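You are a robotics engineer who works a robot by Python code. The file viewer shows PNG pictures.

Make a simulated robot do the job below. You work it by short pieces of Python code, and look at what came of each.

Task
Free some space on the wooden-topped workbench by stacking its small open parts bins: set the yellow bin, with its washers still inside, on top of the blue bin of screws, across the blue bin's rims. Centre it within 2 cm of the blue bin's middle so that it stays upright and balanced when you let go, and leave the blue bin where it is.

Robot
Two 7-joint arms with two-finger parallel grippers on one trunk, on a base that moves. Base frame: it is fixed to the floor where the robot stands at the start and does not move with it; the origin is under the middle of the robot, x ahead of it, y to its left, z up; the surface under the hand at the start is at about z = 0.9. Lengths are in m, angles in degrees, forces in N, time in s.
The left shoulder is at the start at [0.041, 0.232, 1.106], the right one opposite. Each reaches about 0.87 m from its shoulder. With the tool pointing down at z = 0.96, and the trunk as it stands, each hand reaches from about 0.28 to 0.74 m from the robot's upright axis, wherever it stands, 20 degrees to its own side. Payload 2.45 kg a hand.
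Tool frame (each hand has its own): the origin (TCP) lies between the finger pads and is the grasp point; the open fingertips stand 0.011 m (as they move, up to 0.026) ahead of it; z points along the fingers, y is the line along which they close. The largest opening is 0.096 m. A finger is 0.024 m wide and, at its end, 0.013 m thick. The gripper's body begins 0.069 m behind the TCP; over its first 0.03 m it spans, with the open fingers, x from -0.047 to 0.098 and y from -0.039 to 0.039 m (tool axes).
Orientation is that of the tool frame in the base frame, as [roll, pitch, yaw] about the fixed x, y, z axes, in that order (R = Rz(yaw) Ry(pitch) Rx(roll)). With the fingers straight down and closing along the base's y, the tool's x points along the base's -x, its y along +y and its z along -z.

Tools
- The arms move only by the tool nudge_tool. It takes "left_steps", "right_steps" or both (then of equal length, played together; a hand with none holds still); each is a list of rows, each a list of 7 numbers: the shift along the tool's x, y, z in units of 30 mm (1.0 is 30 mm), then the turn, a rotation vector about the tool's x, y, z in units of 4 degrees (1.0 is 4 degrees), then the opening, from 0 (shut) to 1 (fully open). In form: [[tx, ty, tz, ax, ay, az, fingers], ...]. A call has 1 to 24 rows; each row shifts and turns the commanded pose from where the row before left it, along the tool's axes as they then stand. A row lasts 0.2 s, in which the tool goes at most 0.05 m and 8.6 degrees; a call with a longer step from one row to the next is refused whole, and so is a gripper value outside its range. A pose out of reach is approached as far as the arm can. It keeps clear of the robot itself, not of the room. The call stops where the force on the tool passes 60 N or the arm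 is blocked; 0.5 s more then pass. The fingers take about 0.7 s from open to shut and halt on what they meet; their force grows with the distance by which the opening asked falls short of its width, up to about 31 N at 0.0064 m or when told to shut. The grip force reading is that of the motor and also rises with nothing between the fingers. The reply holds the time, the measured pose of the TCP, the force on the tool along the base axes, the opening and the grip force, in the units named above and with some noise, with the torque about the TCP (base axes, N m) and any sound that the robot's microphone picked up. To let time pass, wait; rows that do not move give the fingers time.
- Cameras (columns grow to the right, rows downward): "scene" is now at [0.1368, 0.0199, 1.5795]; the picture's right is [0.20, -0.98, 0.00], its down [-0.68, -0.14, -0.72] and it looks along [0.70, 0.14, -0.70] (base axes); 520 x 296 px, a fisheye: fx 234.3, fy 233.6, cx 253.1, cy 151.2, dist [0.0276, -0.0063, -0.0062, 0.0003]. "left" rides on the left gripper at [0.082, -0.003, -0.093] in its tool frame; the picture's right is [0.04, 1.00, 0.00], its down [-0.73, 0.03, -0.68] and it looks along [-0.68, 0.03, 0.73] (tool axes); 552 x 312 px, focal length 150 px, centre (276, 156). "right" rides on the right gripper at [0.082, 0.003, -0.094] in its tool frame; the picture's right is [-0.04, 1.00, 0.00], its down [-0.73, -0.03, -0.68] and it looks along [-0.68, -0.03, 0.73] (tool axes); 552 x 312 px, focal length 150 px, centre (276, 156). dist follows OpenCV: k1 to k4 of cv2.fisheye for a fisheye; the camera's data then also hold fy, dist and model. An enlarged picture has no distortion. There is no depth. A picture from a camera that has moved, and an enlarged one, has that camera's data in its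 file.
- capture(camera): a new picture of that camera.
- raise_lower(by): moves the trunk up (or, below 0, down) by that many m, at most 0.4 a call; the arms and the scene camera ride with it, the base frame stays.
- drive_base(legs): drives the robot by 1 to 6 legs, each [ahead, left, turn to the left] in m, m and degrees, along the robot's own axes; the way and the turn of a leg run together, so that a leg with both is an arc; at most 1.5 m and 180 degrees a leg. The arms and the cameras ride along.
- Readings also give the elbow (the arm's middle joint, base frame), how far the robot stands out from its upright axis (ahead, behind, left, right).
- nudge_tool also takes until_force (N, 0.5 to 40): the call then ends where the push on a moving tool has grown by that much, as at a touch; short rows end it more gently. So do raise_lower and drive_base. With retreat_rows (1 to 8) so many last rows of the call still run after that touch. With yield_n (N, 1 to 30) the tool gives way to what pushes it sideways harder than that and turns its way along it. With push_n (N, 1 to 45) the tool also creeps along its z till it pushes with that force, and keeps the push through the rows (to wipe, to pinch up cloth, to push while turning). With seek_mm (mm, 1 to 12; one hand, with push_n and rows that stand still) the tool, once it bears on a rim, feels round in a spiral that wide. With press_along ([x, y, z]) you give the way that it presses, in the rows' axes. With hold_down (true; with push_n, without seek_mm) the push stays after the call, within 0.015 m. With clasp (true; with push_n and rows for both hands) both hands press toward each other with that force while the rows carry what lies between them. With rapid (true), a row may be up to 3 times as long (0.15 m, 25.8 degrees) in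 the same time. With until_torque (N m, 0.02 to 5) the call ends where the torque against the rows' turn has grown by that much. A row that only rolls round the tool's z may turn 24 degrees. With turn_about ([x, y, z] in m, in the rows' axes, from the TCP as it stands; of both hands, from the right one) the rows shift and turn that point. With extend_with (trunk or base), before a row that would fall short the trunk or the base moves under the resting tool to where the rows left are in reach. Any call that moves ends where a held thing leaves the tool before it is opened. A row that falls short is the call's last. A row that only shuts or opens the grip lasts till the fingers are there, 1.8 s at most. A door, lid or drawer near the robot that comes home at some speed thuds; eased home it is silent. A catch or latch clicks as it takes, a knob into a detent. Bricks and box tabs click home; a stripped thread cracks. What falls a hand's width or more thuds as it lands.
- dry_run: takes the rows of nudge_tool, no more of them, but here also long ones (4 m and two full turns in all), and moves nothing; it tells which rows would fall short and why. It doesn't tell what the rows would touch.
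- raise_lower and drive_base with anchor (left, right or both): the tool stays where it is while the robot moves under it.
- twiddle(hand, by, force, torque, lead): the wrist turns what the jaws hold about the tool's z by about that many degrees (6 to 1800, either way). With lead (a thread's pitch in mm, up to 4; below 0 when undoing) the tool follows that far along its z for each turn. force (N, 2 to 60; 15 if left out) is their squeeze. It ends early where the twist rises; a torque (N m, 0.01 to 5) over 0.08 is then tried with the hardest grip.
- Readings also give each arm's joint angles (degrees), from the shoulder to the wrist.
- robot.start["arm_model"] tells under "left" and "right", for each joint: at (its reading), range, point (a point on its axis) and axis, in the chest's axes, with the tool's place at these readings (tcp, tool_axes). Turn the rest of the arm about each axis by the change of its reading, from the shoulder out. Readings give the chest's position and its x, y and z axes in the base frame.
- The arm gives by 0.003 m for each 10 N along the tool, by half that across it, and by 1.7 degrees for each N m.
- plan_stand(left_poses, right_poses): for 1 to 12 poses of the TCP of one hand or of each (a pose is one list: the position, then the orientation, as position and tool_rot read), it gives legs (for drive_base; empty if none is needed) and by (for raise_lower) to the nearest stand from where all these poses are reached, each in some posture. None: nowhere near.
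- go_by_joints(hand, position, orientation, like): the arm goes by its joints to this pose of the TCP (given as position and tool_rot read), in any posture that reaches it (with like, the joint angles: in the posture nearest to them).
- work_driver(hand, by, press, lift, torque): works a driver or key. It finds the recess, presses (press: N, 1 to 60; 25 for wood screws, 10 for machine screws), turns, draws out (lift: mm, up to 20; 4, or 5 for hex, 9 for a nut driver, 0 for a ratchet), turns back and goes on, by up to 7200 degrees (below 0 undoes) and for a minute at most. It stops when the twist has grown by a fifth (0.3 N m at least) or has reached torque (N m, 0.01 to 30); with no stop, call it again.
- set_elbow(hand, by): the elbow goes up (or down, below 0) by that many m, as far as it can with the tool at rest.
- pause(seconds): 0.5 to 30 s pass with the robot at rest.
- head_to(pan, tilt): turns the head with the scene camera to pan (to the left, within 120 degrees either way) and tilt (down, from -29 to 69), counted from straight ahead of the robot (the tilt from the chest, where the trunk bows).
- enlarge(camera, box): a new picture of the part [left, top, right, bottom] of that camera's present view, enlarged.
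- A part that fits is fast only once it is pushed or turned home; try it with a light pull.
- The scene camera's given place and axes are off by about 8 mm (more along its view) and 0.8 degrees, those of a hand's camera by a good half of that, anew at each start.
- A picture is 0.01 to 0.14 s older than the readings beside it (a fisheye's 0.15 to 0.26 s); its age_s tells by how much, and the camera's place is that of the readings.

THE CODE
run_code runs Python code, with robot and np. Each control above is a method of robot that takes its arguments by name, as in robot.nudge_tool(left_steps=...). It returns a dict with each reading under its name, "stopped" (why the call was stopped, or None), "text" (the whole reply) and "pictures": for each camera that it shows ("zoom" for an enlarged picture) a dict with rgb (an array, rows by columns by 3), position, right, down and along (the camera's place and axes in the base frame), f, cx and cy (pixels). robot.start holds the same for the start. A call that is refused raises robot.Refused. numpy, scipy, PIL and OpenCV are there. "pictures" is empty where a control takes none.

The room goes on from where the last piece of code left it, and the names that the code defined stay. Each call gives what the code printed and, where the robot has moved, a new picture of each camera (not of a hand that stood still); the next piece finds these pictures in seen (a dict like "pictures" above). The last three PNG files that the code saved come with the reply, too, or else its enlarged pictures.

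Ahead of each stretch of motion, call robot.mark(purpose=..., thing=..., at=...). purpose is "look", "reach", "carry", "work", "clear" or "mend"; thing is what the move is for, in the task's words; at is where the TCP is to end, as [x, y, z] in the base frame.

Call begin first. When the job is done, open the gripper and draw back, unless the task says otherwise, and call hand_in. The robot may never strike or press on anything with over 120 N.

Request:
begin()

```text
The code runs in /workdir/runs/start0.
clock: 0.0
left_position: [0.4286, 0.326, 1.208]
left_tool_rot: [-179.9, -0.1, 180.0]
left_ft_force: [-0.3, 0.3, 0.1]
left_ft_torque: [0.01, -0.01, 0.02]
left_finger_gap: 0.0961
left_finger_force: 0.0
left_joint angles: [-10.7, 137.5, 36.5, 92.2, 136.0, -97.4, 27.9]
left_elbow: [0.1405, 0.4511, 1.3561]
right_position: [0.4452, -0.0869, 1.1644]
right_tool_rot: [-179.9, 0.0, -180.0]
right_ft_force: [-0.1, -0.6, -1.6]
right_ft_torque: [0.01, 0.0, 0.0]
right_finger_gap: 0.0961
right_finger_force: 0.1
right_joint angles: [117.7, 25.8, -73.5, 92.4, -67.4, 113.9, -105.5]
right_elbow: [0.3345, -0.3522, 1.2324]
trunk travel left (down, up): [-0.275, 0.292]
robot x, y, heading: [0.0009, 0.0013, 0.2]
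stands out: [0.491, 0.276, 0.534, 0.428]
chest position: [0.0253, 0.0014, 1.1073]
chest axes: [[0.9947, -0.0001, -0.1026], [0.0, 1.0, -0.0012], [0.1026, 0.0012, 0.9947]]
head pan, tilt: [11.6, 44.0]
at 0 s; pictures: scene, right, left
```

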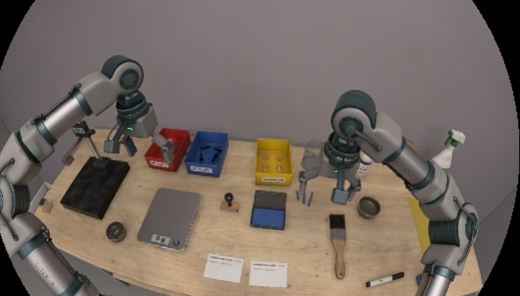

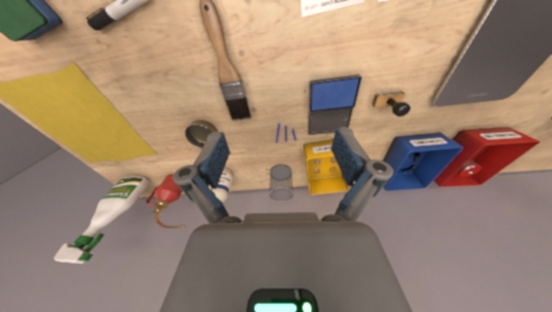

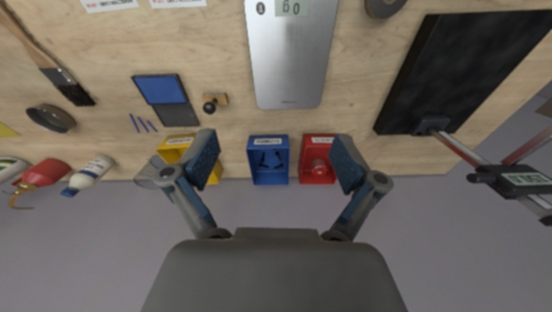

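```python
import numpy as np
from PIL import Image
print(robot.start.keys())
for k,v in robot.start['pictures'].items():
    print(k,{a:b for a,b in v.items() if a!='rgb'})
r=robot.enlarge(camera='scene',box=[135,115,325,215])
print(r['text'])
z=r['pictures']['zoom']; print({a:b for a,b in z.items() if a!='rgb'}, z['rgb'].shape)
```

```text
dict_keys(['stopped', 'text', 'clock', 'left_position', 'left_tool_rot', 'left_ft_force', 'left_ft_torque', 'left_finger_gap', 'left_finger_force', 'left_joint angles', 'left_elbow', 'right_position', 'right_tool_rot', 'right_ft_force', 'right_ft_torque', 'right_finger_gap', 'right_finger_force', 'right_joint angles', 'right_elbow', 'trunk travel left (down, up)', 'robot x, y, heading', 'stands out', 'chest position', 'chest axes', 'head pan, tilt', 'pictures', 'arm_model'])
scene {'position': array([0.1368, 0.0199, 1.5795]), 'right': array([ 2.006e-01, -9.797e-01,  4.000e-04]), 'down': array([-0.684 , -0.1403, -0.7158]), 'along': array([ 0.7013,  0.1433, -0.6983]), 'f': 234.3, 'cx': 253.1, 'cy': 151.2, 'fy': 233.6, 'dist': array([ 0.0276, -0.0063, -0.0062,  0.0003]), 'model': 'fisheye', 'age_s': 0.25}
right {'position': array([ 0.3623, -0.0822,  1.259 ]), 'right': array([ 0.0417,  0.9992, -0.0024]), 'down': array([ 0.7331, -0.029 ,  0.6794]), 'along': array([ 0.6788, -0.0301, -0.7337]), 'f': 149.8, 'cx': 276.0, 'cy': 156.0, 'age_s': 0.03}
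left {'position': array([0.3464, 0.3225, 1.3014]), 'right': array([-3.890e-02,  9.992e-01, -5.000e-04]), 'down': array([0.7329, 0.0289, 0.6796]), 'along': array([ 0.6791,  0.0261, -0.7335]), 'f': 149.8, 'cx': 276.0, 'cy': 156.0, 'age_s': 0.037}
2.51 times; it has an f, cx and cy of its own
{'position': array([0.1368, 0.0199, 1.5795]), 'right': array([ 2.006e-01, -9.797e-01,  4.000e-04]), 'down': array([-0.684 , -0.1403, -0.7158]), 'along': array([ 0.7013,  0.1433, -0.6983]), 'f': 587.1, 'cx': 329.7, 'cy': 220.2, 'age_s': 0.25} (520, 520, 3)
at 0 s; pictures: 002_zoom.png
```

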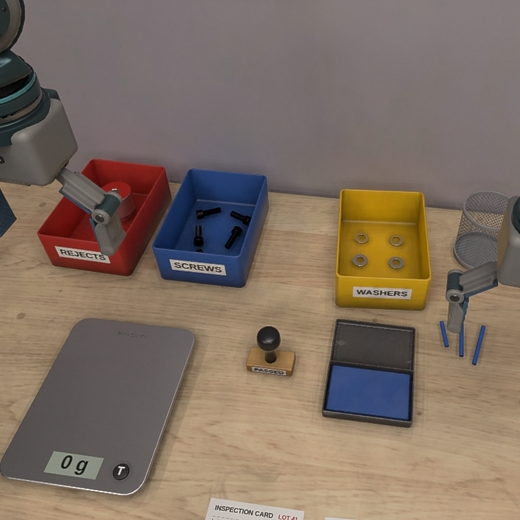

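```python
Z={}
def zoom(name,cam,box):
    r=robot.enlarge(camera=cam,box=box)
    z=r['pictures']['zoom']; Z[name]=z
    print(name,{a:b for a,b in z.items() if a!='rgb'}, z['rgb'].shape)
    Image.fromarray(z['rgb']).save(name+'.png')
    return z
zoom('s_y','scene',[240,128,310,198])
zoom('s_b','scene',[172,120,242,190])
zoom('l_b','left',[235,120,305,190]);
```

```text
s_y {'position': array([0.1368, 0.0199, 1.5795]), 'right': array([ 2.006e-01, -9.797e-01,  4.000e-04]), 'down': array([-0.684 , -0.1403, -0.7158]), 'along': array([ 0.7013,  0.1433, -0.6983]), 'f': 1688.3, 'cx': 96.3, 'cy': 170.7, 'age_s': 0.25} (520, 520, 3)
s_b {'position': array([0.1368, 0.0199, 1.5795]), 'right': array([ 2.006e-01, -9.797e-01,  4.000e-04]), 'down': array([-0.684 , -0.1403, -0.7158]), 'along': array([ 0.7013,  0.1433, -0.6983]), 'f': 1650.2, 'cx': 598.4, 'cy': 231.4, 'age_s': 0.25} (520, 520, 3)
l_b {'position': array([0.3464, 0.3225, 1.3014]), 'right': array([-3.890e-02,  9.992e-01, -5.000e-04]), 'down': array([0.7329, 0.0289, 0.6796]), 'along': array([ 0.6791,  0.0261, -0.7335]), 'f': 667.7, 'cx': 302.7, 'cy': 160.5, 'age_s': 0.037} (312, 552, 3)
at 0 s; pictures: s_y.png, s_b.png, l_b.png
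```

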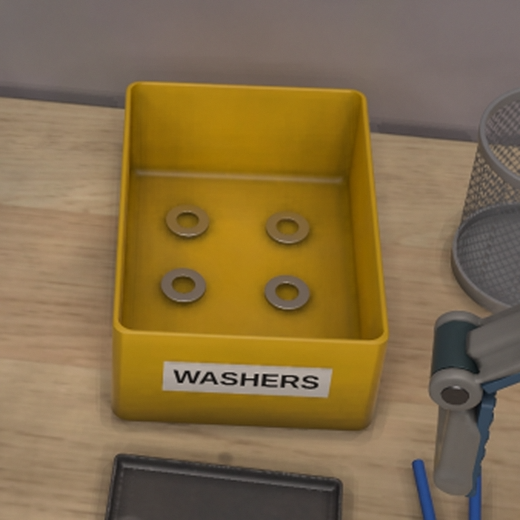

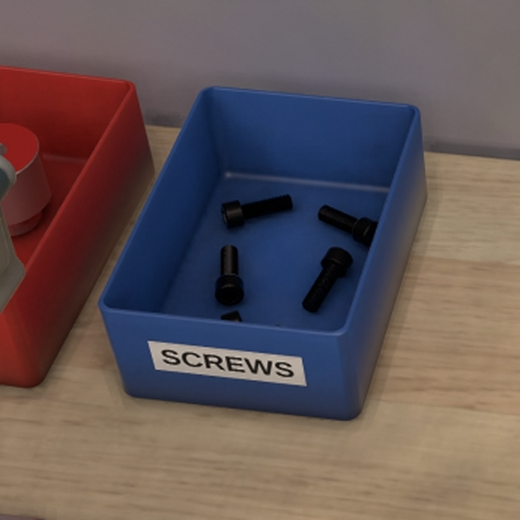

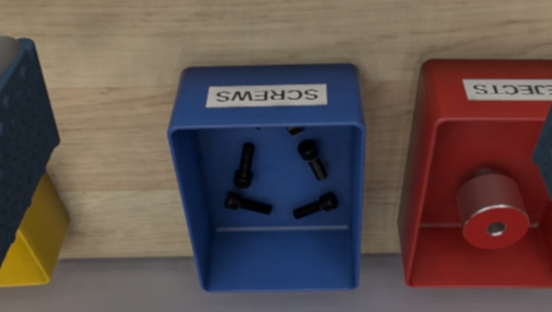

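```python
zoom('r_y','right',[285,130,370,205])
zoom('r_b','right',[375,122,475,197])
zoom('l_y','left',[140,120,235,195]);
```

```text
r_y {'position': array([ 0.3623, -0.0822,  1.259 ]), 'right': array([ 0.0417,  0.9992, -0.0024]), 'down': array([ 0.7331, -0.029 ,  0.6794]), 'along': array([ 0.6788, -0.0301, -0.7337]), 'f': 623.2, 'cx': 61.8, 'cy': 108.2, 'age_s': 0.03} (312, 552, 3)
r_b {'position': array([ 0.3623, -0.0822,  1.259 ]), 'right': array([ 0.0417,  0.9992, -0.0024]), 'down': array([ 0.7331, -0.029 ,  0.6794]), 'along': array([ 0.6788, -0.0301, -0.7337]), 'f': 623.2, 'cx': -343.8, 'cy': 141.4, 'age_s': 0.03} (312, 552, 3)
l_y {'position': array([0.3464, 0.3225, 1.3014]), 'right': array([-3.890e-02,  9.992e-01, -5.000e-04]), 'down': array([0.7329, 0.0289, 0.6796]), 'along': array([ 0.6791,  0.0261, -0.7335]), 'f': 623.2, 'cx': 644.2, 'cy': 149.8, 'age_s': 0.037} (312, 552, 3)
at 0 s; pictures: r_y.png, r_b.png, l_y.png
```

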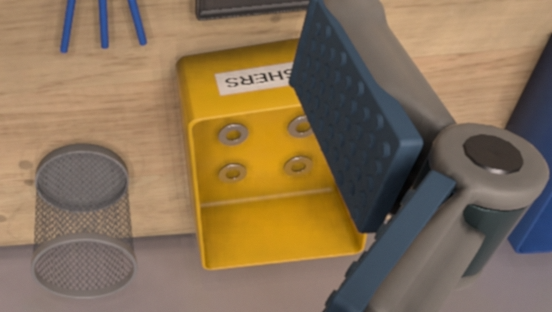

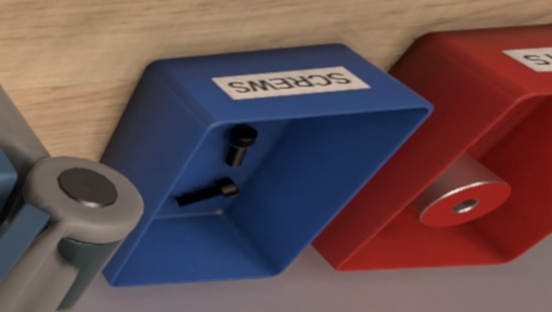

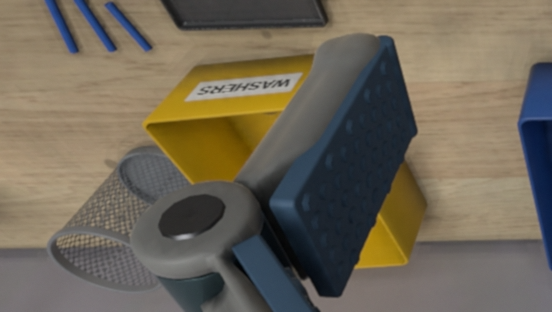

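```python
def ray(z,u,v):
    d=np.array(z['along'])+np.array(z['right'])*(u-z['cx'])/z['f']+np.array(z['down'])*(v-z['cy'])/z['f']
    return np.array(z['position']),d/np.linalg.norm(d)
def tri(obs):
    A=np.zeros((3,3));b=np.zeros(3);R=[]
    for n,(u,v) in obs.items():
        o,d=ray(Z[n],u,v);M=np.eye(3)-np.outer(d,d);A+=M;b+=M@o;R.append((o,M))
    p=np.linalg.solve(A,b)
    return p,[round(np.linalg.norm(M@(p-o))*1000,1) for o,M in R]
def onz(n,u,v,h):
    o,d=ray(Z[n],u,v);return o+d*(h-o[2])/d[2]
def proj(z,p):
    q=np.array(p)-z['position'];w=q@z['along']
    return np.array([z['cx']+z['f']*(q@z['right'])/w,z['cy']+z['f']*(q@z['down'])/w])
np.set_printoptions(precision=4,suppress=True)
B={'NL':{'s_b':(101,305),'l_b':(363,123),'r_b':(432,108)},
'NR':{'s_b':(346,333),'l_b':(168,128),'r_b':(210,124)},
'FL':{'s_b':(204,87),'l_b':(358,289),'r_b':(277,275)},
'FR':{'s_b':(419,106),'l_b':(203,291),'r_b':(108,285)}}
Y={'NL':{'s_y':(114,328)},'NR':{'s_y':(388,341),'r_y':(189,122),'l_y':(144,123)},
'FL':{'s_y':(128,83),'r_y':(364,251),'l_y':(407,265)},'FR':{'s_y':(365,92),'r_y':(205,269)}}
for nm,D in (('B',B),('Y',Y)):
    for k,o in D.items():
        if len(o)>1: print(nm,k,*tri(o))
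print('bottom blue NR',tri({'s_b':(355,419),'l_b':(183,68),'r_b':(153,61)}))
print('bottom blue NL',tri({'s_b':(127,394),'l_b':(356,65),'r_b':(344,44)}))
print('bottom y NR',tri({'s_y':(369,429),'r_y':(178,59),'l_y':(197,66)}))
for h in (0.95,0.96,0.97):
  print(h)
  for nm,D in (('B',B),('Y',Y)):
    for k,o in D.items():
        print(nm,k,[ (n,onz(n,*uv,h)[:2]) for n,uv in o.items()])
```

```text
B NL [0.6253 0.3725 0.9739] [np.float64(13.5), np.float64(7.5), np.float64(6.0)]
B NR [0.6329 0.2471 0.9742] [np.float64(12.6), np.float64(6.5), np.float64(6.1)]
B FL [0.7986 0.3867 0.9737] [np.float64(11.9), np.float64(5.0), np.float64(7.4)]
B FR [0.8057 0.2601 0.9747] [np.float64(12.0), np.float64(5.6), np.float64(6.9)]
Y NR [ 0.645  -0.0126  0.976 ] [np.float64(10.9), np.float64(4.2), np.float64(6.7)]
Y FL [0.794  0.1375 0.9785] [np.float64(10.7), np.float64(6.7), np.float64(4.6)]
Y FR [0.8432 0.0183 0.9587] [np.float64(6.6), np.float64(6.6)]
bottom blue NR (array([0.6304, 0.2484, 0.9111]), [np.float64(12.6), np.float64(6.8), np.float64(5.9)])
bottom blue NL (array([0.6235, 0.3713, 0.9093]), [np.float64(12.7), np.float64(6.2), np.float64(6.5)])
bottom y NR (array([ 0.6444, -0.0108,  0.9104]), [np.float64(10.7), np.float64(3.2), np.float64(7.6)])
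0.95
B NL [('s_b', array([0.6629, 0.3925])), ('l_b', array([0.6353, 0.3747])), ('r_b', array([0.6387, 0.4036]))]
B NR [('s_b', array([0.6697, 0.2611])), ('l_b', array([0.645 , 0.2414])), ('r_b', array([0.647 , 0.2693]))]
B FL [('s_b', array([0.843 , 0.4058])), ('l_b', array([0.8227, 0.3892])), ('r_b', array([0.8215, 0.4197]))]
B FR [('s_b', array([0.8519, 0.2745])), ('l_b', array([0.8309, 0.2538])), ('r_b', array([0.8309, 0.2848]))]
Y NL [('s_y', array([0.6632, 0.1186]))]
Y NR [('s_y', array([ 0.6818, -0.0129])), ('r_y', array([ 0.6646, -0.0078])), ('l_y', array([ 0.6593, -0.0357]))]
Y FL [('s_y', array([0.842 , 0.1458])), ('r_y', array([0.8249, 0.1567])), ('l_y', array([0.826 , 0.1208]))]
Y FR [('s_y', array([0.8612, 0.0141])), ('r_y', array([0.8474, 0.024 ]))]
0.96
B NL [('s_b', array([0.6545, 0.3866])), ('l_b', array([0.6271, 0.3732])), ('r_b', array([0.6297, 0.3878]))]
B NR [('s_b', array([0.6612, 0.2573])), ('l_b', array([0.6365, 0.2437])), ('r_b', array([0.6378, 0.2579]))]
B FL [('s_b', array([0.8318, 0.3997])), ('l_b', array([0.8091, 0.3873])), ('r_b', array([0.8067, 0.4035]))]
B FR [('s_b', array([0.8405, 0.2705])), ('l_b', array([0.8171, 0.2557])), ('r_b', array([0.8158, 0.273 ]))]
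Y NL [('s_y', array([0.6548, 0.117 ]))]
Y NR [('s_y', array([ 0.6731, -0.0124])), ('r_y', array([ 0.6548, -0.0102])), ('l_y', array([ 0.6504, -0.0255]))]
Y FL [('s_y', array([0.8308, 0.1438])), ('r_y', array([0.8099, 0.149 ])), ('l_y', array([0.8124, 0.1265]))]
Y FR [('s_y', array([0.8497, 0.0142])), ('r_y', array([0.8317, 0.0205]))]
0.97
B NL [('s_b', array([0.6461, 0.3807])), ('l_b', array([0.6188, 0.3718])), ('r_b', array([0.6208, 0.3721]))]
B NR [('s_b', array([0.6528, 0.2535])), ('l_b', array([0.628, 0.246])), ('r_b', array([0.6286, 0.2466]))]
B FL [('s_b', array([0.8206, 0.3935])), ('l_b', array([0.7956, 0.3854])), ('r_b', array([0.7918, 0.3872]))]
B FR [('s_b', array([0.8291, 0.2664])), ('l_b', array([0.8034, 0.2577])), ('r_b', array([0.8006, 0.2611]))]
Y NL [('s_y', array([0.6465, 0.1155]))]
Y NR [('s_y', array([ 0.6644, -0.0118])), ('r_y', array([ 0.645 , -0.0126])), ('l_y', array([ 0.6415, -0.0153]))]
Y FL [('s_y', array([0.8196, 0.1418])), ('r_y', array([0.7949, 0.1412])), ('l_y', array([0.7987, 0.1322]))]
Y FR [('s_y', array([0.8382, 0.0143])), ('r_y', array([0.816 , 0.0171]))]
at 0 s; pictures: none, as the robot has not moved
```

```python
from scipy.optimize import least_squares
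from scipy.spatial.transform import Rotation as Rot
camof={'s':0,'l':1,'r':2}
def corr(z,dp,dr):
    R=Rot.from_rotvec(dr).as_matrix()
    w=dict(z); w['position']=np.array(z['position'])+dp
    for k in('right','down','along'): w[k]=R@np.array(z[k])
    return w
sg={'NL':(-1,1),'NR':(-1,-1),'FL':(1,1),'FR':(1,-1)}
def corner(c,L,W,h,k):
    a=c[2];s=sg[k]
    return np.array([c[0]+s[0]*L/2*np.cos(a)-s[1]*W/2*np.sin(a),c[1]+s[0]*L/2*np.sin(a)+s[1]*W/2*np.cos(a),h])
Bb={'NR':{'s_b':(355,419),'l_b':(183,68),'r_b':(153,61)},'NL':{'s_b':(127,394),'l_b':(356,65),'r_b':(344,44)}}
Yb={'NR':{'s_y':(369,429),'r_y':(178,59),'l_y':(197,66)},'NL':{'s_y':(115,416)}}
def res(x):
    cb,cy=x[0:3],x[3:6];Lb,Wb,Ly,Wy,hb,hy,h0=x[6:13];C=x[13:].reshape(3,6)
    r=[]
    for D,c,L,W,h,w in((B,cb,Lb,Wb,hb,1),(Y,cy,Ly,Wy,hy,1),(Bb,cb,Lb,Wb,h0,.4),(Yb,cy,Ly,Wy,h0,.4)):
        for k,o in D.items():
            for n,uv in o.items():
                i=camof[n[0]];z=corr(Z[n],C[i,:3],C[i,3:])
                r+=list(w*(proj(z,corner(c,L,W,h,k))-uv)/(2.5 if i==0 else 1.5))
    for i,(sp,sr) in enumerate(((.006,.012),(.003,.006),(.003,.006))):
        r+=list(C[i,:3]/sp)+list(C[i,3:]/sr)
    return np.array(r)
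x0=np.r_[.712,.316,.07,.72,.063,.16,.175,.125,.175,.125,.97,.97,.905,np.zeros(18)]
s=least_squares(res,x0);x=s.x
print(x[:13],np.degrees(x[[2,5]]),s.cost);print(x[13:].reshape(3,6))
print(np.sqrt(np.diag(np.linalg.inv(s.jac.T@s.jac)))[:13])
X0=x.copy();C0=x[13:].reshape(3,6)
def onzc(n,u,v,h):
    i=camof[n[0]];o,d=ray(corr(Z[n],C0[i,:3],C0[i,3:]),u,v);return o+d*(h-o[2])/d[2]
print('red NR,FR',onzc('l_b',437,120,x[10]),onzc('l_b',409,286,x[10]),onzc('s_b',133,81,x[10]))
print('bench back edge',onzc('l_b',120,258,x[12]),onzc('l_b',380,254,x[12]),onzc('r_y',160,235,x[12]))
print('knob',tri({'l_b':(497,229),'r_b':(465,205)}))
print('cup top',tri({'r_y':(85,266),'l_y':(107,259)}))
print(robot.start['arm_model']['left'])
```

```text
[0.7076 0.3151 0.0767 0.7152 0.0625 0.1596 0.1711 0.1246 0.1702 0.1251
 0.9707 0.9728 0.9048] [4.397  9.1438] 12.109881968055113
[[-0.0066 -0.0011 -0.0039 -0.009   0.011   0.0087]
 [ 0.0033  0.0001 -0.0008 -0.0048  0.0071  0.0039]
 [-0.0017  0.0002  0.0018 -0.0015  0.0031 -0.0016]]
[0.0053 0.0036 0.0053 0.0054 0.0027 0.0062 0.0023 0.0015 0.0024 0.0016
 0.0047 0.0047 0.0054]
red NR,FR [0.612  0.4173 0.9707] [0.7835 0.4253 0.9707] [0.7834 0.4247 0.9707]
bench back edge [0.8412 0.172  0.9048] [0.8237 0.412  0.9048] [ 0.8559 -0.0111  0.9048]
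knob (array([0.727 , 0.4868, 0.9595]), [np.float64(1.4), np.float64(1.4)])
cup top (array([ 0.7567, -0.0823,  1.0025]), [np.float64(0.5), np.float64(0.5)])
{'at': [-10.66, 137.54, 36.47, 92.2, 135.95, -97.42, 27.91], 'range': [[-66.0, 170.0], [-23.0, 147.0], [-147.0, 147.0], [2.0, 144.0], [-164.0, 164.0], [-115.0, 115.0], [-172.0, 172.0]], 'point': [[0.0154, 0.1601, 0.0011], [0.0154, 0.231, 0.0012], [0.0292, 0.3005, 0.076], [0.0875, 0.4491, 0.2581], [0.1795, 0.422, 0.3028], [0.3643, 0.322, 0.3502], [0.3701, 0.3221, 0.2955]], 'axis': [[0.0001, -1.0, -0.0012], [0.9835, 0.0003, -0.1811], [-0.1335, -0.6742, -0.7264], [0.4861, 0.5942, -0.6408], [-0.8578, 0.4643, -0.2203], [-0.4653, -0.8837, -0.0507], [-0.1056, -0.0014, 0.9944]], 'slides': [False, False, False, False, False, False, False], 'tcp': [0.3862, 0.3223, 0.1448], 'tool_axes': [[-0.9944, 0.0, -0.1056], [-0.0002, 1.0, 0.0014], [0.1056, 0.0014, -0.9944]]}
at 0 s; pictures: none, as the robot has not moved
```

```python
def Rrpy(a): return Rot.from_euler('xyz',a,degrees=True)
def Rtool(yaw,tilt=0):
    # yaw: direction (deg) opposite to tool x ; tilt>0: fingers lean toward that direction
    return Rot.from_euler('z',yaw,degrees=True)*Rot.from_euler('y',-tilt,degrees=True)*Rot.from_matrix(np.diag([-1.,1,-1]))
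def rows_from(p0,R0,poses):
    rows=[];p=np.array(p0,float);R=R0
    for q,Q,g in poses:
        t=R.inv().apply(np.array(q)-p)/0.03
        a=np.degrees((R.inv()*Q).as_rotvec())/4
        rows.append([*map(float,t),*map(float,a),float(g)]);p=np.array(q,float);R=Q
    return rows
st=robot.start
p0=np.array(st['left_position']);R0=Rrpy(st['left_tool_rot'])
def u(a): return np.array([np.cos(np.radians(a)),np.sin(np.radians(a)),0])
cy=np.array([.7152,.0625,0]);cb=np.array([.7076,.3151,0]);ay=9.1;ab=4.4
up=np.array([0,0,1.])
for name,side,turn in(('leftwall ccw',1,85.3),('rightwall cw',-1,-94.7),('leftwall cw',1,-94.7)):
  for tilt in(0,15,25):
    g=cy+side*.061*u(ay+90)+.95*up
    e=cb+side*.061*u(ay+90+turn)+1.016*up
    Rg=Rtool(ay,tilt);Re=Rtool(ay+turn,tilt)
    P=[(g+.08*up,Rg,.4),(g,Rg,.4),(g+.09*up,Rg,0),((g+e)/2+.06*up,Rtool(ay+turn/2,tilt),0),(e+.025*up,Re,0),(e,Re,0),(e+.08*up,Re,.4)]
    r=robot.dry_run(left_steps=rows_from(p0,R0,P))
    print(name,tilt,g,e,'\n  ',r['text'])
```

```text
leftwall ccw 0 [0.7056 0.1227 0.95  ] [0.6468 0.3104 1.016 ] 
   left hand would fall short: row 1, 2, 3, 4, 5, 6, 7 (row 1: joint 2 at its end (1 is at the shoulder); short by 0.191 m and 4.0 degrees; another posture of the arm reaches the last pose; with extend_with the robot looks for a place from which the rows are in reach)
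leftwall ccw 15 [0.7056 0.1227 0.95  ] [0.6468 0.3104 1.016 ] 
   left hand would fall short: row 1, 2, 3, 4, 5, 6, 7 (row 1: joint 2 at its end (1 is at the shoulder); short by 0.158 m and 7.0 degrees; another posture of the arm reaches the last pose; with extend_with the robot looks for a place from which the rows are in reach)
leftwall ccw 25 [0.7056 0.1227 0.95  ] [0.6468 0.3104 1.016 ] 
   left hand would fall short: row 1, 2, 3, 4, 5, 6, 7 (row 1: joint 2 at its end (1 is at the shoulder); short by 0.134 m and 9.0 degrees; another posture of the arm reaches the last pose; with extend_with the robot looks for a place from which the rows are in reach)
rightwall cw 0 [0.7248 0.0023 0.95  ] [0.6468 0.3104 1.016 ] 
   left hand would fall short: row 1, 2, 3, 4, 5, 6, 7 (row 1: joint 2 at its end (1 is at the shoulder); short by 0.293 m and 5.0 degrees; another posture of the arm reaches the last pose; with extend_with the robot looks for a place from which the rows are in reach)
rightwall cw 15 [0.7248 0.0023 0.95  ] [0.6468 0.3104 1.016 ] 
   left hand would fall short: row 1, 2, 3, 4, 5, 7 (row 1: joint 2 at its end (1 is at the shoulder); short by 0.272 m and 10.0 degrees; another posture of the arm reaches the last pose; with extend_with the robot looks for a place from which the rows are in reach)
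rightwall cw 25 [0.7248 0.0023 0.95  ] [0.6468 0.3104 1.016 ] 
   left hand would fall short: row 1, 2, 3, 4, 5, 7 (row 1: joint 2 at its end (1 is at the shoulder); short by 0.257 m and 14.0 degrees; another posture of the arm reaches the last pose; with extend_with the robot looks for a place from which the rows are in reach)
leftwall cw 0 [0.7056 0.1227 0.95  ] [0.7684 0.3198 1.016 ] 
   left hand would fall short: row 1, 2, 3, 4, 5, 6, 7 (row 1: joint 2 at its end (1 is at the shoulder); short by 0.191 m and 4.0 degrees; no clear posture reaches the last pose from here; it does with the base 0.2 m ahead and 0.0 to the left; with extend_with the robot looks for a place from which the rows are in reach)
leftwall cw 15 [0.7056 0.1227 0.95  ] [0.7684 0.3198 1.016 ] 
   left hand would fall short: row 1, 2, 3, 4, 5, 6, 7 (row 1: joint 2 at its end (1 is at the shoulder); short by 0.158 m and 7.0 degrees; no clear posture reaches the last pose from here; it does with the base 0.2 m ahead and 0.0 to the left; with extend_with the robot looks for a place from which the rows are in reach)
leftwall cw 25 [0.7056 0.1227 0.95  ] [0.7684 0.3198 1.016 ] 
   left hand would fall short: row 1, 2, 3, 4, 5, 6, 7 (row 1: joint 2 at its end (1 is at the shoulder); short by 0.134 m and 9.0 degrees; no clear posture reaches the last pose from here; it does with the base 0.2 m ahead and 0.0 to the left; with extend_with the robot looks for a place from which the rows are in reach)
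at 0 s; pictures: scene
```

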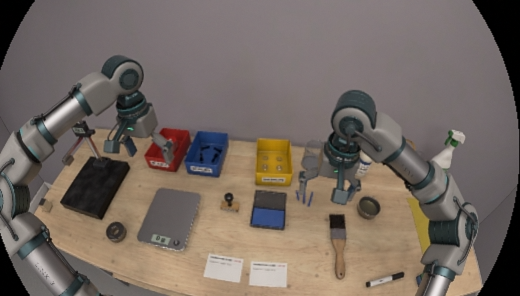

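```python
def pose(p,R): return [*map(float,p),*map(float,R.as_euler('xyz',degrees=True))]
pr0=np.array(st['right_position']);Rr0=Rrpy(st['right_tool_rot'])
for name,side,turn in(('leftwall ccw',1,85.3),('rightwall cw',-1,-94.7)):
  for tilt in(0,15,25):
    g=cy+side*.061*u(ay+90)+.95*up
    e=cb+side*.061*u(ay+90+turn)+1.016*up
    Rg=Rtool(ay,tilt);Re=Rtool(ay+turn,tilt)
    P=[(g+.08*up,Rg,.4),(g,Rg,.4),(g+.09*up,Rg,0),((g+e)/2+.06*up,Rtool(ay+turn/2,tilt),0),(e+.025*up,Re,0),(e,Re,0),(e+.08*up,Re,.4)]
    print(name,tilt)
    print('  L',robot.plan_stand(left_poses=[pose(a,b) for a,b,c in P])['text'])
    print('  R',robot.plan_stand(right_poses=[pose(a,b) for a,b,c in P])['text'])
    print('  Rdry',robot.dry_run(right_steps=rows_from(pr0,Rr0,P))['text'])
print(robot.start['arm_model']['right'])
for uv in[(100,272),(160,296),(470,270),(478,285)]:
    pass
```

```text
leftwall ccw 0
  L legs: [[0.0, 0.075, 0.0], [0.0, 0.0, -90.0]]
by: 0.0
  R legs: [[0.0, 0.0, 90.0]]
by: 0.0
  Rdry right hand would fall short: row 1, 2, 3, 4, 5, 6, 7 (row 1: joint 2 at its end (1 is at the shoulder); short by 0.121 m and 3.0 degrees; no clear posture reaches the last pose from here; it does with the base 0.212 m ahead and 0.212 to the left; with extend_with the robot looks for a place from which the rows are in reach)
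leftwall ccw 15
  L legs: [[-0.075, 0.075, 0.0], [0.0, 0.0, -60.0]]
by: 0.1
  R legs: [[0.0, 0.0, 90.0]]
by: 0.0
  Rdry right hand would fall short: row 1, 2, 3, 4, 5, 6, 7 (row 1: joint 2 at its end (1 is at the shoulder); short by 0.069 m and 3.0 degrees; no clear posture reaches the last pose from here; it does with the base 0.141 m ahead and 0.141 to the left; with extend_with the robot looks for a place from which the rows are in reach)
leftwall ccw 25
  L legs: [[-0.075, 0.075, 0.0], [0.0, 0.0, -60.0]]
by: 0.0
  R legs: [[0.0, 0.0, 90.0]]
by: 0.0
  Rdry right hand would fall short: row 1, 2, 3, 4, 5, 6, 7 (row 1: joint 2 at its end (1 is at the shoulder); short by 0.024 m and 2.0 degrees; no clear posture reaches the last pose from here; it does with the base 0.141 m ahead and 0.141 to the left; with extend_with the robot looks for a place from which the rows are in reach)
rightwall cw 0
  L legs: [[0.0, 0.075, 0.0], [0.0, 0.0, -90.0]]
by: 0.0
  R legs: [[0.0, 0.0, 90.0]]
by: 0.0
  Rdry right hand would fall short: row 1, 2, 3, 4, 5, 6, 7 (row 1: the arm is stretched; short by 0.084 m and 2.0 degrees; no clear posture reaches the last pose from here; it does with the base 0.212 m ahead and 0.212 to the left; with extend_with the robot looks for a place from which the rows are in reach)
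rightwall cw 15
  L legs: [[0.0, 0.075, 0.0], [0.0, 0.0, -90.0]]
by: 0.1
  R legs: [[0.0, 0.075, 0.0], [0.0, 0.0, 90.0]]
by: 0.0
  Rdry right hand would fall short: row 1, 2, 3, 4, 5, 6, 7 (row 1: the arm is stretched; short by 0.023 m and 1.0 degrees; no clear posture reaches the last pose from here; it does with the base 0.212 m ahead and 0.212 to the left; with extend_with the robot looks for a place from which the rows are in reach)
rightwall cw 25
  L legs: [[0.0, 0.15, 0.0], [0.0, 0.0, -90.0]]
by: 0.0
  R legs: [[0.0, 0.075, 0.0], [0.0, 0.0, 90.0]]
by: 0.0
  Rdry right hand would fall short: row 4, 5, 6, 7 (row 4: joint 2 at its end (1 is at the shoulder); short by 0.107 m and 32.0 degrees; no clear posture reaches the last pose from here; it does with the base 0.212 m ahead and 0.212 to the left; with extend_with the robot looks for a place from which the rows are in reach)
{'at': [117.66, 25.79, -73.47, 92.42, -67.35, 113.87, -105.55], 'range': [[-66.0, 170.0], [-23.0, 147.0], [-147.0, 147.0], [2.0, 144.0], [-164.0, 164.0], [-115.0, 115.0], [-172.0, 172.0]], 'point': [[0.0155, -0.1628, 0.0007], [0.0155, -0.2337, 0.0006], [0.0974, -0.2786, 0.0439], [0.2958, -0.357, 0.1586], [0.3407, -0.2798, 0.2155], [0.3841, -0.0902, 0.3081], [0.3899, -0.0901, 0.2534]], 'axis': [[0.0001, -1.0, -0.0012], [0.4678, 0.0011, -0.8838], [0.7958, -0.4355, 0.4207], [-0.5579, -0.2573, 0.789], [0.2015, 0.8803, 0.4295], [-0.9578, 0.2688, -0.1016], [0.1058, 0.0012, -0.9944]], 'slides': [False, False, False, False, False, False, False], 'tcp': [0.406, -0.09, 0.1026], 'tool_axes': [[-0.9944, 0.0008, -0.1058], [0.0007, 1.0, 0.0013], [0.1058, 0.0012, -0.9944]]}
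at 0 s; pictures: scene
```

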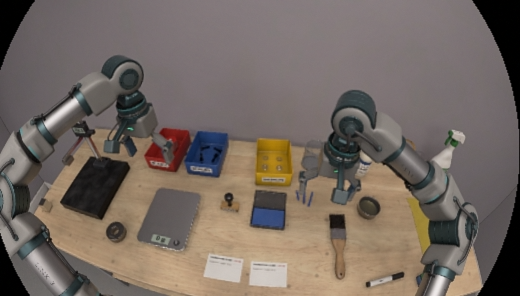

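```python
import cv2
sc=st['pictures']['scene']
def fray(u_,v_,cam=sc):
    K=np.array([[cam['f'],0,cam['cx']],[0,cam['fy'],cam['cy']],[0,0,1]])
    n=cv2.fisheye.undistortPoints(np.array([[[u_,v_]]],float),K,np.array(cam['dist']))[0,0]
    c=corr(cam,C0[0,:3],C0[0,3:])
    return c['position'],c['along']+n[0]*c['right']+n[1]*c['down']
def fonz(u_,v_,h):
    o,d=fray(u_,v_);return o+d*(h-o[2])/d[2]
im=Image.fromarray(sc['rgb']).resize((1560,888),Image.BICUBIC);im.save('scene_big.png')
zoom('s_front','scene',[0,180,220,296])
zoom('s_left','scene',[20,100,160,240]);
```

```text
s_front {'position': array([0.1368, 0.0199, 1.5795]), 'right': array([ 0.2006, -0.9797,  0.0004]), 'down': array([-0.684 , -0.1403, -0.7158]), 'along': array([ 0.7013,  0.1433, -0.6983]), 'f': 257.5, 'cx': 551.9, 'cy': -32.3, 'age_s': 0.25} (520, 520, 3)
s_left {'position': array([0.1368, 0.0199, 1.5795]), 'right': array([ 0.2006, -0.9797,  0.0004]), 'down': array([-0.684 , -0.1403, -0.7158]), 'along': array([ 0.7013,  0.1433, -0.6983]), 'f': 430.5, 'cx': 700.0, 'cy': 198.7, 'age_s': 0.25} (520, 520, 3)
at 0 s; pictures: scene_big.png, s_front.png, s_left.png
```

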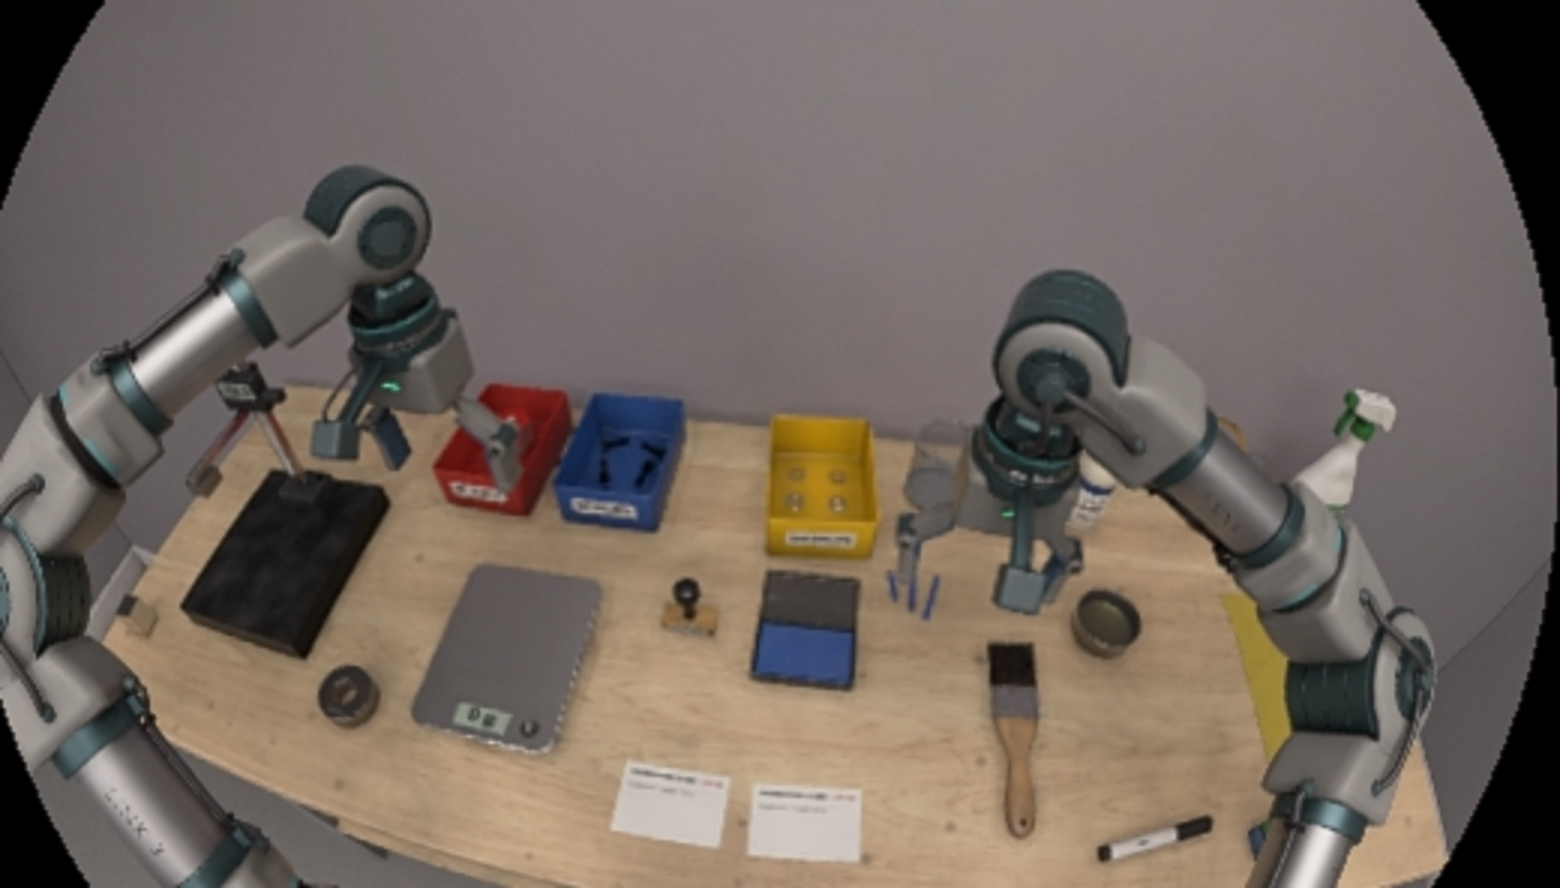

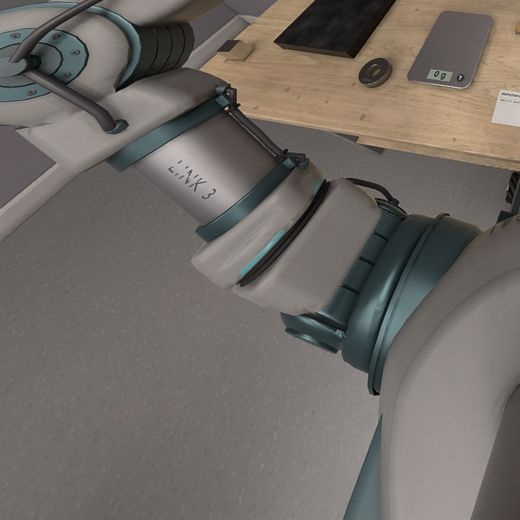

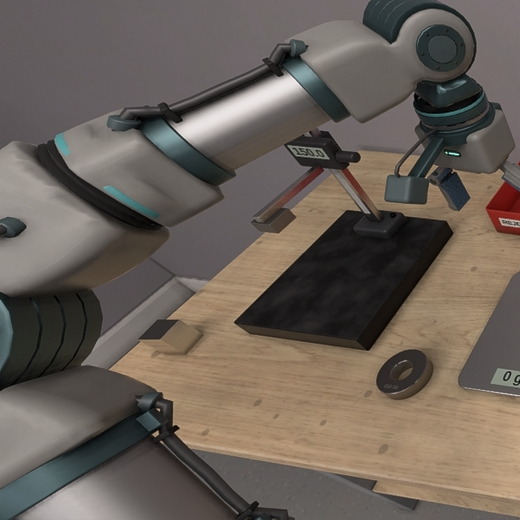

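```python
for uv in[(170,738),(330,812),(500,872)]: print('front',fonz(uv[0]/3,uv[1]/3,.905))
print('gauge base',fonz(305/3,492/3,.94))
def FK(hand,q):
    m=st['arm_model'][hand];T=np.eye(4);pts=[]
    for i in range(7):
        a=np.array(m['axis'][i]);a=a/np.linalg.norm(a);p=np.array(m['point'][i])
        pts.append((T@np.r_[p,1])[:3])
        R=Rot.from_rotvec(a*np.radians(q[i]-m['at'][i])).as_matrix()
        M=np.eye(4);M[:3,:3]=R;M[:3,3]=p-R@p;T=T@M
    return (T@np.r_[m['tcp'],1])[:3],T[:3,:3]@np.array(m['tool_axes']).T,np.array(pts)
CP=np.array(st['chest position']);CA=np.array(st['chest axes']).T
def FKb(hand,q,base=(0,0,0,0)):
    p,R,pts=FK(hand,q);Rz=Rot.from_euler('z',base[2],degrees=True).as_matrix();t=np.array([base[0],base[1],base[3]])
    return Rz@(CP+CA@p)+t,Rz@CA@R,(CP+pts@CA.T)@Rz.T+t
print(FKb('left',st['left_joint angles']))
rng=np.array(st['arm_model']['left']['range'])
def IK(hand,p,R,q0,base=(0,0,0,0),w=1e-4,marg=3):
    Rm=R.as_matrix()
    def f(q):
        a,b,_=FKb(hand,q,base)
        return np.r_[(a-p),0.2*Rot.from_matrix(b@Rm.T).as_rotvec(),w*np.radians(q-q0)]
    s=least_squares(f,np.clip(q0,rng[:,0]+marg+.1,rng[:,1]-marg-.1),bounds=(rng[:,0]+marg,rng[:,1]-marg),max_nfev=60)
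    return s.x,np.linalg.norm(s.fun[:6])
rs=np.random.RandomState(0)
import time;t0=time.time()
for tilt in(0,15,25,35):
    g=cy+.061*u(ay+90)+.95*up
    sols=[]
    for i in range(14):
        q,e=IK('left',g,Rtool(ay,tilt),rs.uniform(rng[:,0],rng[:,1]))
        sols.append((e,q))
    sols.sort(key=lambda a:a[0])
    print(tilt)
    for e,q in sols[:6]: print('  ',round(e,4),q.round(0),FKb('left',q)[2][3])
print(time.time()-t0)
```

```text
front [0.1622 0.7423 0.905 ]
front [0.1806 0.476  0.905 ]
front [0.1922 0.2751 0.905 ]
gauge base [0.5439 0.7427 0.94  ]
(array([0.4243, 0.3237, 1.2111]), array([[-1.    ,  0.0004,  0.0026],
       [ 0.0004,  1.    , -0.0015],
       [-0.0026, -0.0015, -1.    ]]), array([[0.0407, 0.1615, 1.1066],
       [0.0407, 0.2324, 1.1066],
       [0.0622, 0.302 , 1.1795],
       [0.1389, 0.451 , 1.3543],
       [0.235 , 0.4239, 1.3894],
       [0.4237, 0.324 , 1.4177],
       [0.4239, 0.3239, 1.3627]]))
0
   0.0089 [ 102.   -5. -112.   11.  -67.   90. -156.] [0.3798 0.1765 1.1323]
   0.0089 [ 100.   -4.  -88.   11.  -91.   93. -156.] [0.3798 0.1765 1.1323]
   0.0089 [  99.   -4.  -82.   11.  -97.   93. -156.] [0.3798 0.1765 1.1323]
   0.0089 [  98.   -5.  -69.   11. -110.   94. -156.] [0.3798 0.1765 1.1323]
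   0.0089 [  95.  -12.   28.   11.  152.   97. -164.] [0.3798 0.1765 1.1323]
   0.0089 [  95.  -12.   28.   11.  152.   97. -164.] [0.3798 0.1765 1.1323]
15
   0.0 [  76.  -16.    9.   50.  161.  104. -168.] [0.3628 0.1439 1.0217]
   0.0 [ 87.  10. -59.  50.  53. -95.  41.] [0.3823 0.2635 1.0729]
   0.0 [ 84.   7. -50.  50.  45. -98.  39.] [0.3814 0.2537 1.059 ]
   0.0 [ 86.   9. -56.  50.  51. -96.  40.] [0.382  0.2606 1.0684]
   0.0 [ 103.   13.  -98.   50.  -91.   79. -133.] [0.3801 0.2784 1.1453]
   0.0261 [ 101.  -13.  124.    5. -128.  -84.   18.] [0.381  0.1803 1.1231]
25
   0.0 [  73.    5.  -34.   64. -158.  101. -145.] [0.3675 0.2448 0.9979]
   0.0 [ 124.    6. -144.   64.  120.  -48.   53.] [0.3555 0.2501 1.2457]
   0.0 [ 86.  16. -65.  64.  52. -89.  50.] [0.3758 0.3    1.0632]
   0.0 [ 76.   9. -42.  64.  31. -98.  40.] [0.3707 0.2633 1.0122]
   0.0 [ 107.   18. -105.   64.  -96.   70. -122.] [0.3722 0.3079 1.1629]
   0.0 [ 122.    8. -140.   64.  -64.   51. -126.] [0.3579 0.2595 1.2385]
35
   0.0 [ 126.    8. -144.   74.  -80.   41. -108.] [0.3491 0.2613 1.2577]
   0.0 [ 60. -20.   5.  74. -26. -94.   8.] [0.3226 0.1177 0.9449]
   0.0 [  60.  -17.    0.   74.  159.   95. -169.] [0.3266 0.1344 0.941 ]
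   0.0 [ 67.   6. -33.  74.  15. -97.  37.] [0.3541 0.254  0.9649]
   0.0 [ 67.   6. -33.  74.  14. -97.  37.] [0.3538 0.2526 0.964 ]
   0.0 [100.  22. -95.  74.  63. -72.  67.] [0.3692 0.3344 1.1281]
7.883500337600708
at 0 s; pictures: none, as the robot has not moved
```

```python
q0=np.array(st['left_joint angles'])
for tilt in(18,22):
    print('tilt',tilt)
    turn=85.3
    g=cy+.061*u(ay+90)+.952*up
    e=cb-.061*u(ab)+1.018*up
    Rg=Rtool(ay,tilt);Re=Rtool(ay+turn,tilt)
    hov=g-0.12*Rg.apply([0,0,1])
    qh,er=IK('left',hov,Rg,np.array([100,25,-85,70,75,-80,55.]))
    print('hover',hov,qh.round(0),er)
    for s_ in np.linspace(0,1,9):
        p,R,pts=FKb('left',q0+(qh-q0)*s_)
        print('   ',round(s_,2),p,R[:,2].round(2),'elbow',pts[3].round(2),'wrist',pts[5].round(2))
    q=qh
    P=[(g,Rg),(g+.045*up,Rg),(g+.09*up,Rg)]+[(g+(e-g)*s_*np.array([1,1,0])+.095*up,Rtool(ay+turn*s_,tilt)) for s_ in(.25,.5,.75,1)]+[(e,Re),(e-.1*Re.apply([0,0,1]),Re)]
    for p,R in P:
        q,er=IK('left',p,R,q);print('  ',p,q.round(0),round(er,4),FKb('left',q)[2][3].round(2))
```

```text
tilt 18
hover [0.6689 0.1169 1.0661] [107.  17. -82.  61.  80. -94.  52.] 9.285557201568115e-07
    0.0 [0.4243 0.3237 1.2111] [ 0. -0. -1.] elbow [0.14 0.45 1.35] wrist [0.42 0.32 1.42]
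    0.12 [0.4045 0.4614 1.2083] [ 0.16 -0.12 -0.98] elbow [0.07 0.52 1.3 ] wrist [0.37 0.49 1.41]
    0.25 [0.3888 0.5529 1.1467] [ 0.26 -0.26 -0.93] elbow [0.05 0.56 1.22] wrist [0.34 0.61 1.34]
    0.38 [0.4081 0.5778 1.0555] [ 0.28 -0.39 -0.88] elbow [0.06 0.58 1.13] wrist [0.35 0.66 1.24]
    0.5 [0.4652 0.535  0.9763] [ 0.23 -0.5  -0.83] elbow [0.12 0.56 1.06] wrist [0.42 0.64 1.15]
    0.62 [0.539  0.4417 0.9382] [ 0.14 -0.53 -0.83] elbow [0.2  0.53 1.03] wrist [0.51 0.55 1.11]
    0.75 [0.6041 0.3252 0.9467] [ 0.07 -0.45 -0.89] elbow [0.29 0.47 1.05] wrist [0.59 0.42 1.13]
    0.88 [0.6474 0.2117 0.9924] [ 0.12 -0.24 -0.96] elbow [0.35 0.39 1.1 ] wrist [0.62 0.26 1.19]
    1.0 [0.6689 0.1169 1.0661] [ 0.31  0.05 -0.95] elbow [0.37 0.3  1.18] wrist [0.61 0.11 1.26]
   [0.7056 0.1227 0.952 ] [ 98.  15. -86.  54.  75. -83.  49.] 0.0 [0.38 0.29 1.12]
   [0.7056 0.1227 0.997 ] [101.  14. -84.  52.  76. -87.  47.] 0.0 [0.38 0.28 1.14]
   [0.7056 0.1227 1.042 ] [105.  12. -82.  48.  77. -91.  44.] 0.0 [0.38 0.27 1.17]
   [0.6909 0.1697 1.047 ] [106.  16. -83.  53.  75. -96.  65.] 0.0 [0.37 0.3  1.17]
   [0.6762 0.2166 1.047 ] [ 106.   20.  -85.   54.   75. -101.   83.] 0.0 [0.37 0.32 1.17]
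   [0.6615 0.2635 1.047 ] [ 107.   23.  -87.   53.   76. -106.  100.] 0.0 [0.36 0.34 1.17]
   [0.6468 0.3104 1.047 ] [ 107.   25.  -87.   49.   76. -111.  114.] 0.0 [0.36 0.35 1.17]
   [0.6468 0.3104 1.018 ] [ 105.   26.  -88.   52.   76. -109.  116.] 0.0 [0.36 0.36 1.16]
   [0.6492 0.2796 1.1131] [ 116.   16.  -97.   36.   85. -112.  110.] 0.0 [0.36 0.3  1.22]
tilt 22
hover [0.6612 0.1156 1.0633] [107.  20. -83.  69.  78. -92.  57.] 8.179386700230781e-07
    0.0 [0.4243 0.3237 1.2111] [ 0. -0. -1.] elbow [0.14 0.45 1.35] wrist [0.42 0.32 1.42]
    0.12 [0.4041 0.4579 1.206 ] [ 0.15 -0.11 -0.98] elbow [0.07 0.51 1.3 ] wrist [0.37 0.48 1.41]
    0.25 [0.3885 0.546  1.1453] [ 0.24 -0.23 -0.94] elbow [0.05 0.56 1.22] wrist [0.34 0.59 1.34]
    0.38 [0.407  0.5694 1.0573] [ 0.27 -0.36 -0.89] elbow [0.06 0.58 1.13] wrist [0.35 0.64 1.24]
    0.5 [0.462  0.5278 0.9813] [ 0.23 -0.46 -0.86] elbow [0.11 0.57 1.07] wrist [0.41 0.62 1.16]
    0.62 [0.5335 0.4372 0.9444] [ 0.16 -0.49 -0.86] elbow [0.19 0.53 1.04] wrist [0.5  0.54 1.12]
    0.75 [0.5971 0.3232 0.9522] [ 0.11 -0.4  -0.91] elbow [0.28 0.48 1.05] wrist [0.57 0.41 1.14]
    0.88 [0.6396 0.2108 0.9951] [ 0.17 -0.21 -0.96] elbow [0.34 0.4  1.1 ] wrist [0.6  0.25 1.19]
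    1.0 [0.6612 0.1156 1.0633] [ 0.37  0.06 -0.93] elbow [0.37 0.32 1.18] wrist [0.58 0.1  1.25]
   [0.7056 0.1227 0.952 ] [ 98.  17. -87.  60.  72. -81.  53.] 0.0 [0.38 0.3  1.12]
   [0.7056 0.1227 0.997 ] [101.  16. -85.  58.  74. -84.  51.] 0.0 [0.38 0.3  1.14]
   [0.7056 0.1227 1.042 ] [105.  15. -84.  55.  76. -88.  49.] 0.0 [0.38 0.29 1.17]
   [0.6909 0.1697 1.047 ] [106.  18. -85.  58.  74. -94.  68.] 0.0 [0.37 0.31 1.17]
   [0.6762 0.2166 1.047 ] [ 107.   20.  -87.   58.   73. -101.   86.] 0.0 [0.37 0.32 1.17]
   [0.6615 0.2635 1.047 ] [ 108.   22.  -89.   55.   74. -106.  101.] 0.0 [0.36 0.33 1.18]
   [0.6468 0.3104 1.047 ] [ 109.   24.  -93.   49.   77. -110.  115.] 0.0 [0.36 0.34 1.18]
   [0.6468 0.3104 1.018 ] [ 106.   25.  -93.   52.   77. -108.  117.] 0.0 [0.36 0.35 1.17]
   [0.6497 0.2731 1.1107] [ 116.   14. -100.   36.   85. -112.  110.] 0.0 [0.36 0.29 1.22]
at 0 s; pictures: none, as the robot has not moved
```

```python
tilt=20
g=cy+.061*u(ay+90)+.952*up;Rg=Rtool(ay,tilt)
def pathstat(qa,qb):
    P=np.array([FKb('left',qa+(qb-qa)*s_)[0] for s_ in np.linspace(0,1,21)])
    d=P[-1]-P[0];d/=np.linalg.norm(d)
    dev=np.linalg.norm((P-P[0])-np.outer((P-P[0])@d,d),axis=1).max()
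    return round(P[:,2].min(),3),round(dev,3),round(np.linalg.norm(np.diff(P,axis=0),axis=1).sum(),3)
def IKfix(p,R,q0,j,val):
    Rm=R.as_matrix()
    def f(q):
        a,b,_=FKb('left',q)
        return np.r_[(a-p),0.2*Rot.from_matrix(b@Rm.T).as_rotvec(),.1*np.radians(q[j]-val)]
    s=least_squares(f,np.clip(q0,rng[:,0]+2.1,rng[:,1]-2.1),bounds=(rng[:,0]+2,rng[:,1]-2),max_nfev=60)
    return s.x,np.linalg.norm(s.fun)
for back in(.12,.17,.22):
    hov=g-back*Rg.apply([0,0,1]);print('back',back,hov)
    q=np.array([100,25,-85,70,75,-80,55.])
    for j3 in(-45,-60,-75,-90,-105,-120,-135):
        q,er=IKfix(hov,Rg,q,2,j3)
        print('  ',q.round(0),round(er,4),pathstat(q0,q),FKb('left',q)[2][3].round(2))
# same branch as now
for back in(.12,.2,.3):
    hov=g-back*Rg.apply([0,0,1])
    q,er=IK('left',hov,Rg,q0,marg=1);print(back,q.round(0),er)
```

```text
back 0.12 [0.665  0.1162 1.0648]
   [  89.   10.  -45.   65.   44. -112.   44.] 0.0 (np.float64(0.923), np.float64(0.348), np.float64(1.034)) [0.38 0.27 1.09]
   [  96.   15.  -60.   65.   59. -105.   50.] 0.0 (np.float64(0.932), np.float64(0.332), np.float64(0.999)) [0.38 0.29 1.12]
   [103.  18. -75.  65.  72. -97.  54.] 0.0 (np.float64(0.938), np.float64(0.319), np.float64(0.972)) [0.37 0.31 1.16]
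   [111.  19. -90.  65.  85. -89.  55.] 0.0 (np.float64(0.941), np.float64(0.309), np.float64(0.949)) [0.36 0.31 1.2 ]
   [ 119.   18. -105.   65.   97.  -81.   55.] 0.0 (np.float64(0.942), np.float64(0.298), np.float64(0.931)) [0.35 0.31 1.23]
   [ 126.   15. -120.   65.  110.  -73.   53.] 0.0 (np.float64(0.941), np.float64(0.288), np.float64(0.922)) [0.34 0.29 1.27]
   [ 133.   10. -135.   65.  124.  -65.   49.] 0.0 (np.float64(0.937), np.float64(0.276), np.float64(0.928)) [0.33 0.27 1.3 ]
back 0.17 [0.6481 0.1135 1.1117]
   [  95.   12.  -49.   66.   52. -113.   47.] 0.0085 (np.float64(0.957), np.float64(0.321), np.float64(1.005)) [0.38 0.28 1.12]
   [ 100.   15.  -60.   66.   63. -109.   51.] 0.0 (np.float64(0.962), np.float64(0.311), np.float64(0.981)) [0.38 0.29 1.15]
   [ 108.   18.  -75.   66.   76. -101.   54.] 0.0 (np.float64(0.969), np.float64(0.298), np.float64(0.953)) [0.37 0.31 1.19]
   [116.  19. -90.  66.  88. -93.  56.] 0.0 (np.float64(0.973), np.float64(0.287), np.float64(0.93)) [0.35 0.31 1.22]
   [ 124.   18. -105.   66.  100.  -84.   55.] 0.0 (np.float64(0.973), np.float64(0.278), np.float64(0.913)) [0.34 0.31 1.26]
   [ 131.   15. -120.   66.  113.  -76.   52.] 0.0 (np.float64(0.972), np.float64(0.269), np.float64(0.905)) [0.32 0.29 1.29]
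   [ 138.   10. -135.   66.  128.  -69.   48.] 0.0 (np.float64(0.969), np.float64(0.26), np.float64(0.911)) [0.31 0.27 1.32]
back 0.22 [0.6313 0.1108 1.1587]
   [ 102.   13.  -53.   66.   60. -113.   50.] 0.0179 (np.float64(0.989), np.float64(0.29), np.float64(0.98)) [0.38 0.29 1.16]
   [ 106.   14.  -60.   64.   66. -112.   52.] 0.0 (np.float64(0.99), np.float64(0.286), np.float64(0.972)) [0.37 0.29 1.18]
   [ 113.   17.  -75.   64.   79. -104.   54.] 0.0 (np.float64(0.996), np.float64(0.274), np.float64(0.943)) [0.36 0.3  1.22]
   [121.  18. -90.  64.  92. -96.  55.] 0.0 (np.float64(0.999), np.float64(0.265), np.float64(0.921)) [0.34 0.31 1.25]
   [ 129.   17. -105.   64.  104.  -88.   54.] 0.0 (np.float64(1.0), np.float64(0.257), np.float64(0.905)) [0.33 0.3  1.28]
   [ 136.   14. -120.   64.  117.  -80.   51.] 0.0 (np.float64(0.999), np.float64(0.25), np.float64(0.897)) [0.31 0.29 1.32]
   [ 143.    9. -135.   64.  132.  -73.   46.] 0.0 (np.float64(0.995), np.float64(0.243), np.float64(0.904)) [0.29 0.26 1.34]
0.12 [-65. 146.  84.  87.  87. -74.  62.] 0.05910957451737781
0.2 [-61. 146.  90.  87.  90. -82.  62.] 0.05998563133919112
0.3 [-51. 146.  90.  86.  98. -87.  61.] 0.0698219807657878
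at 0 s; pictures: none, as the robot has not moved
```

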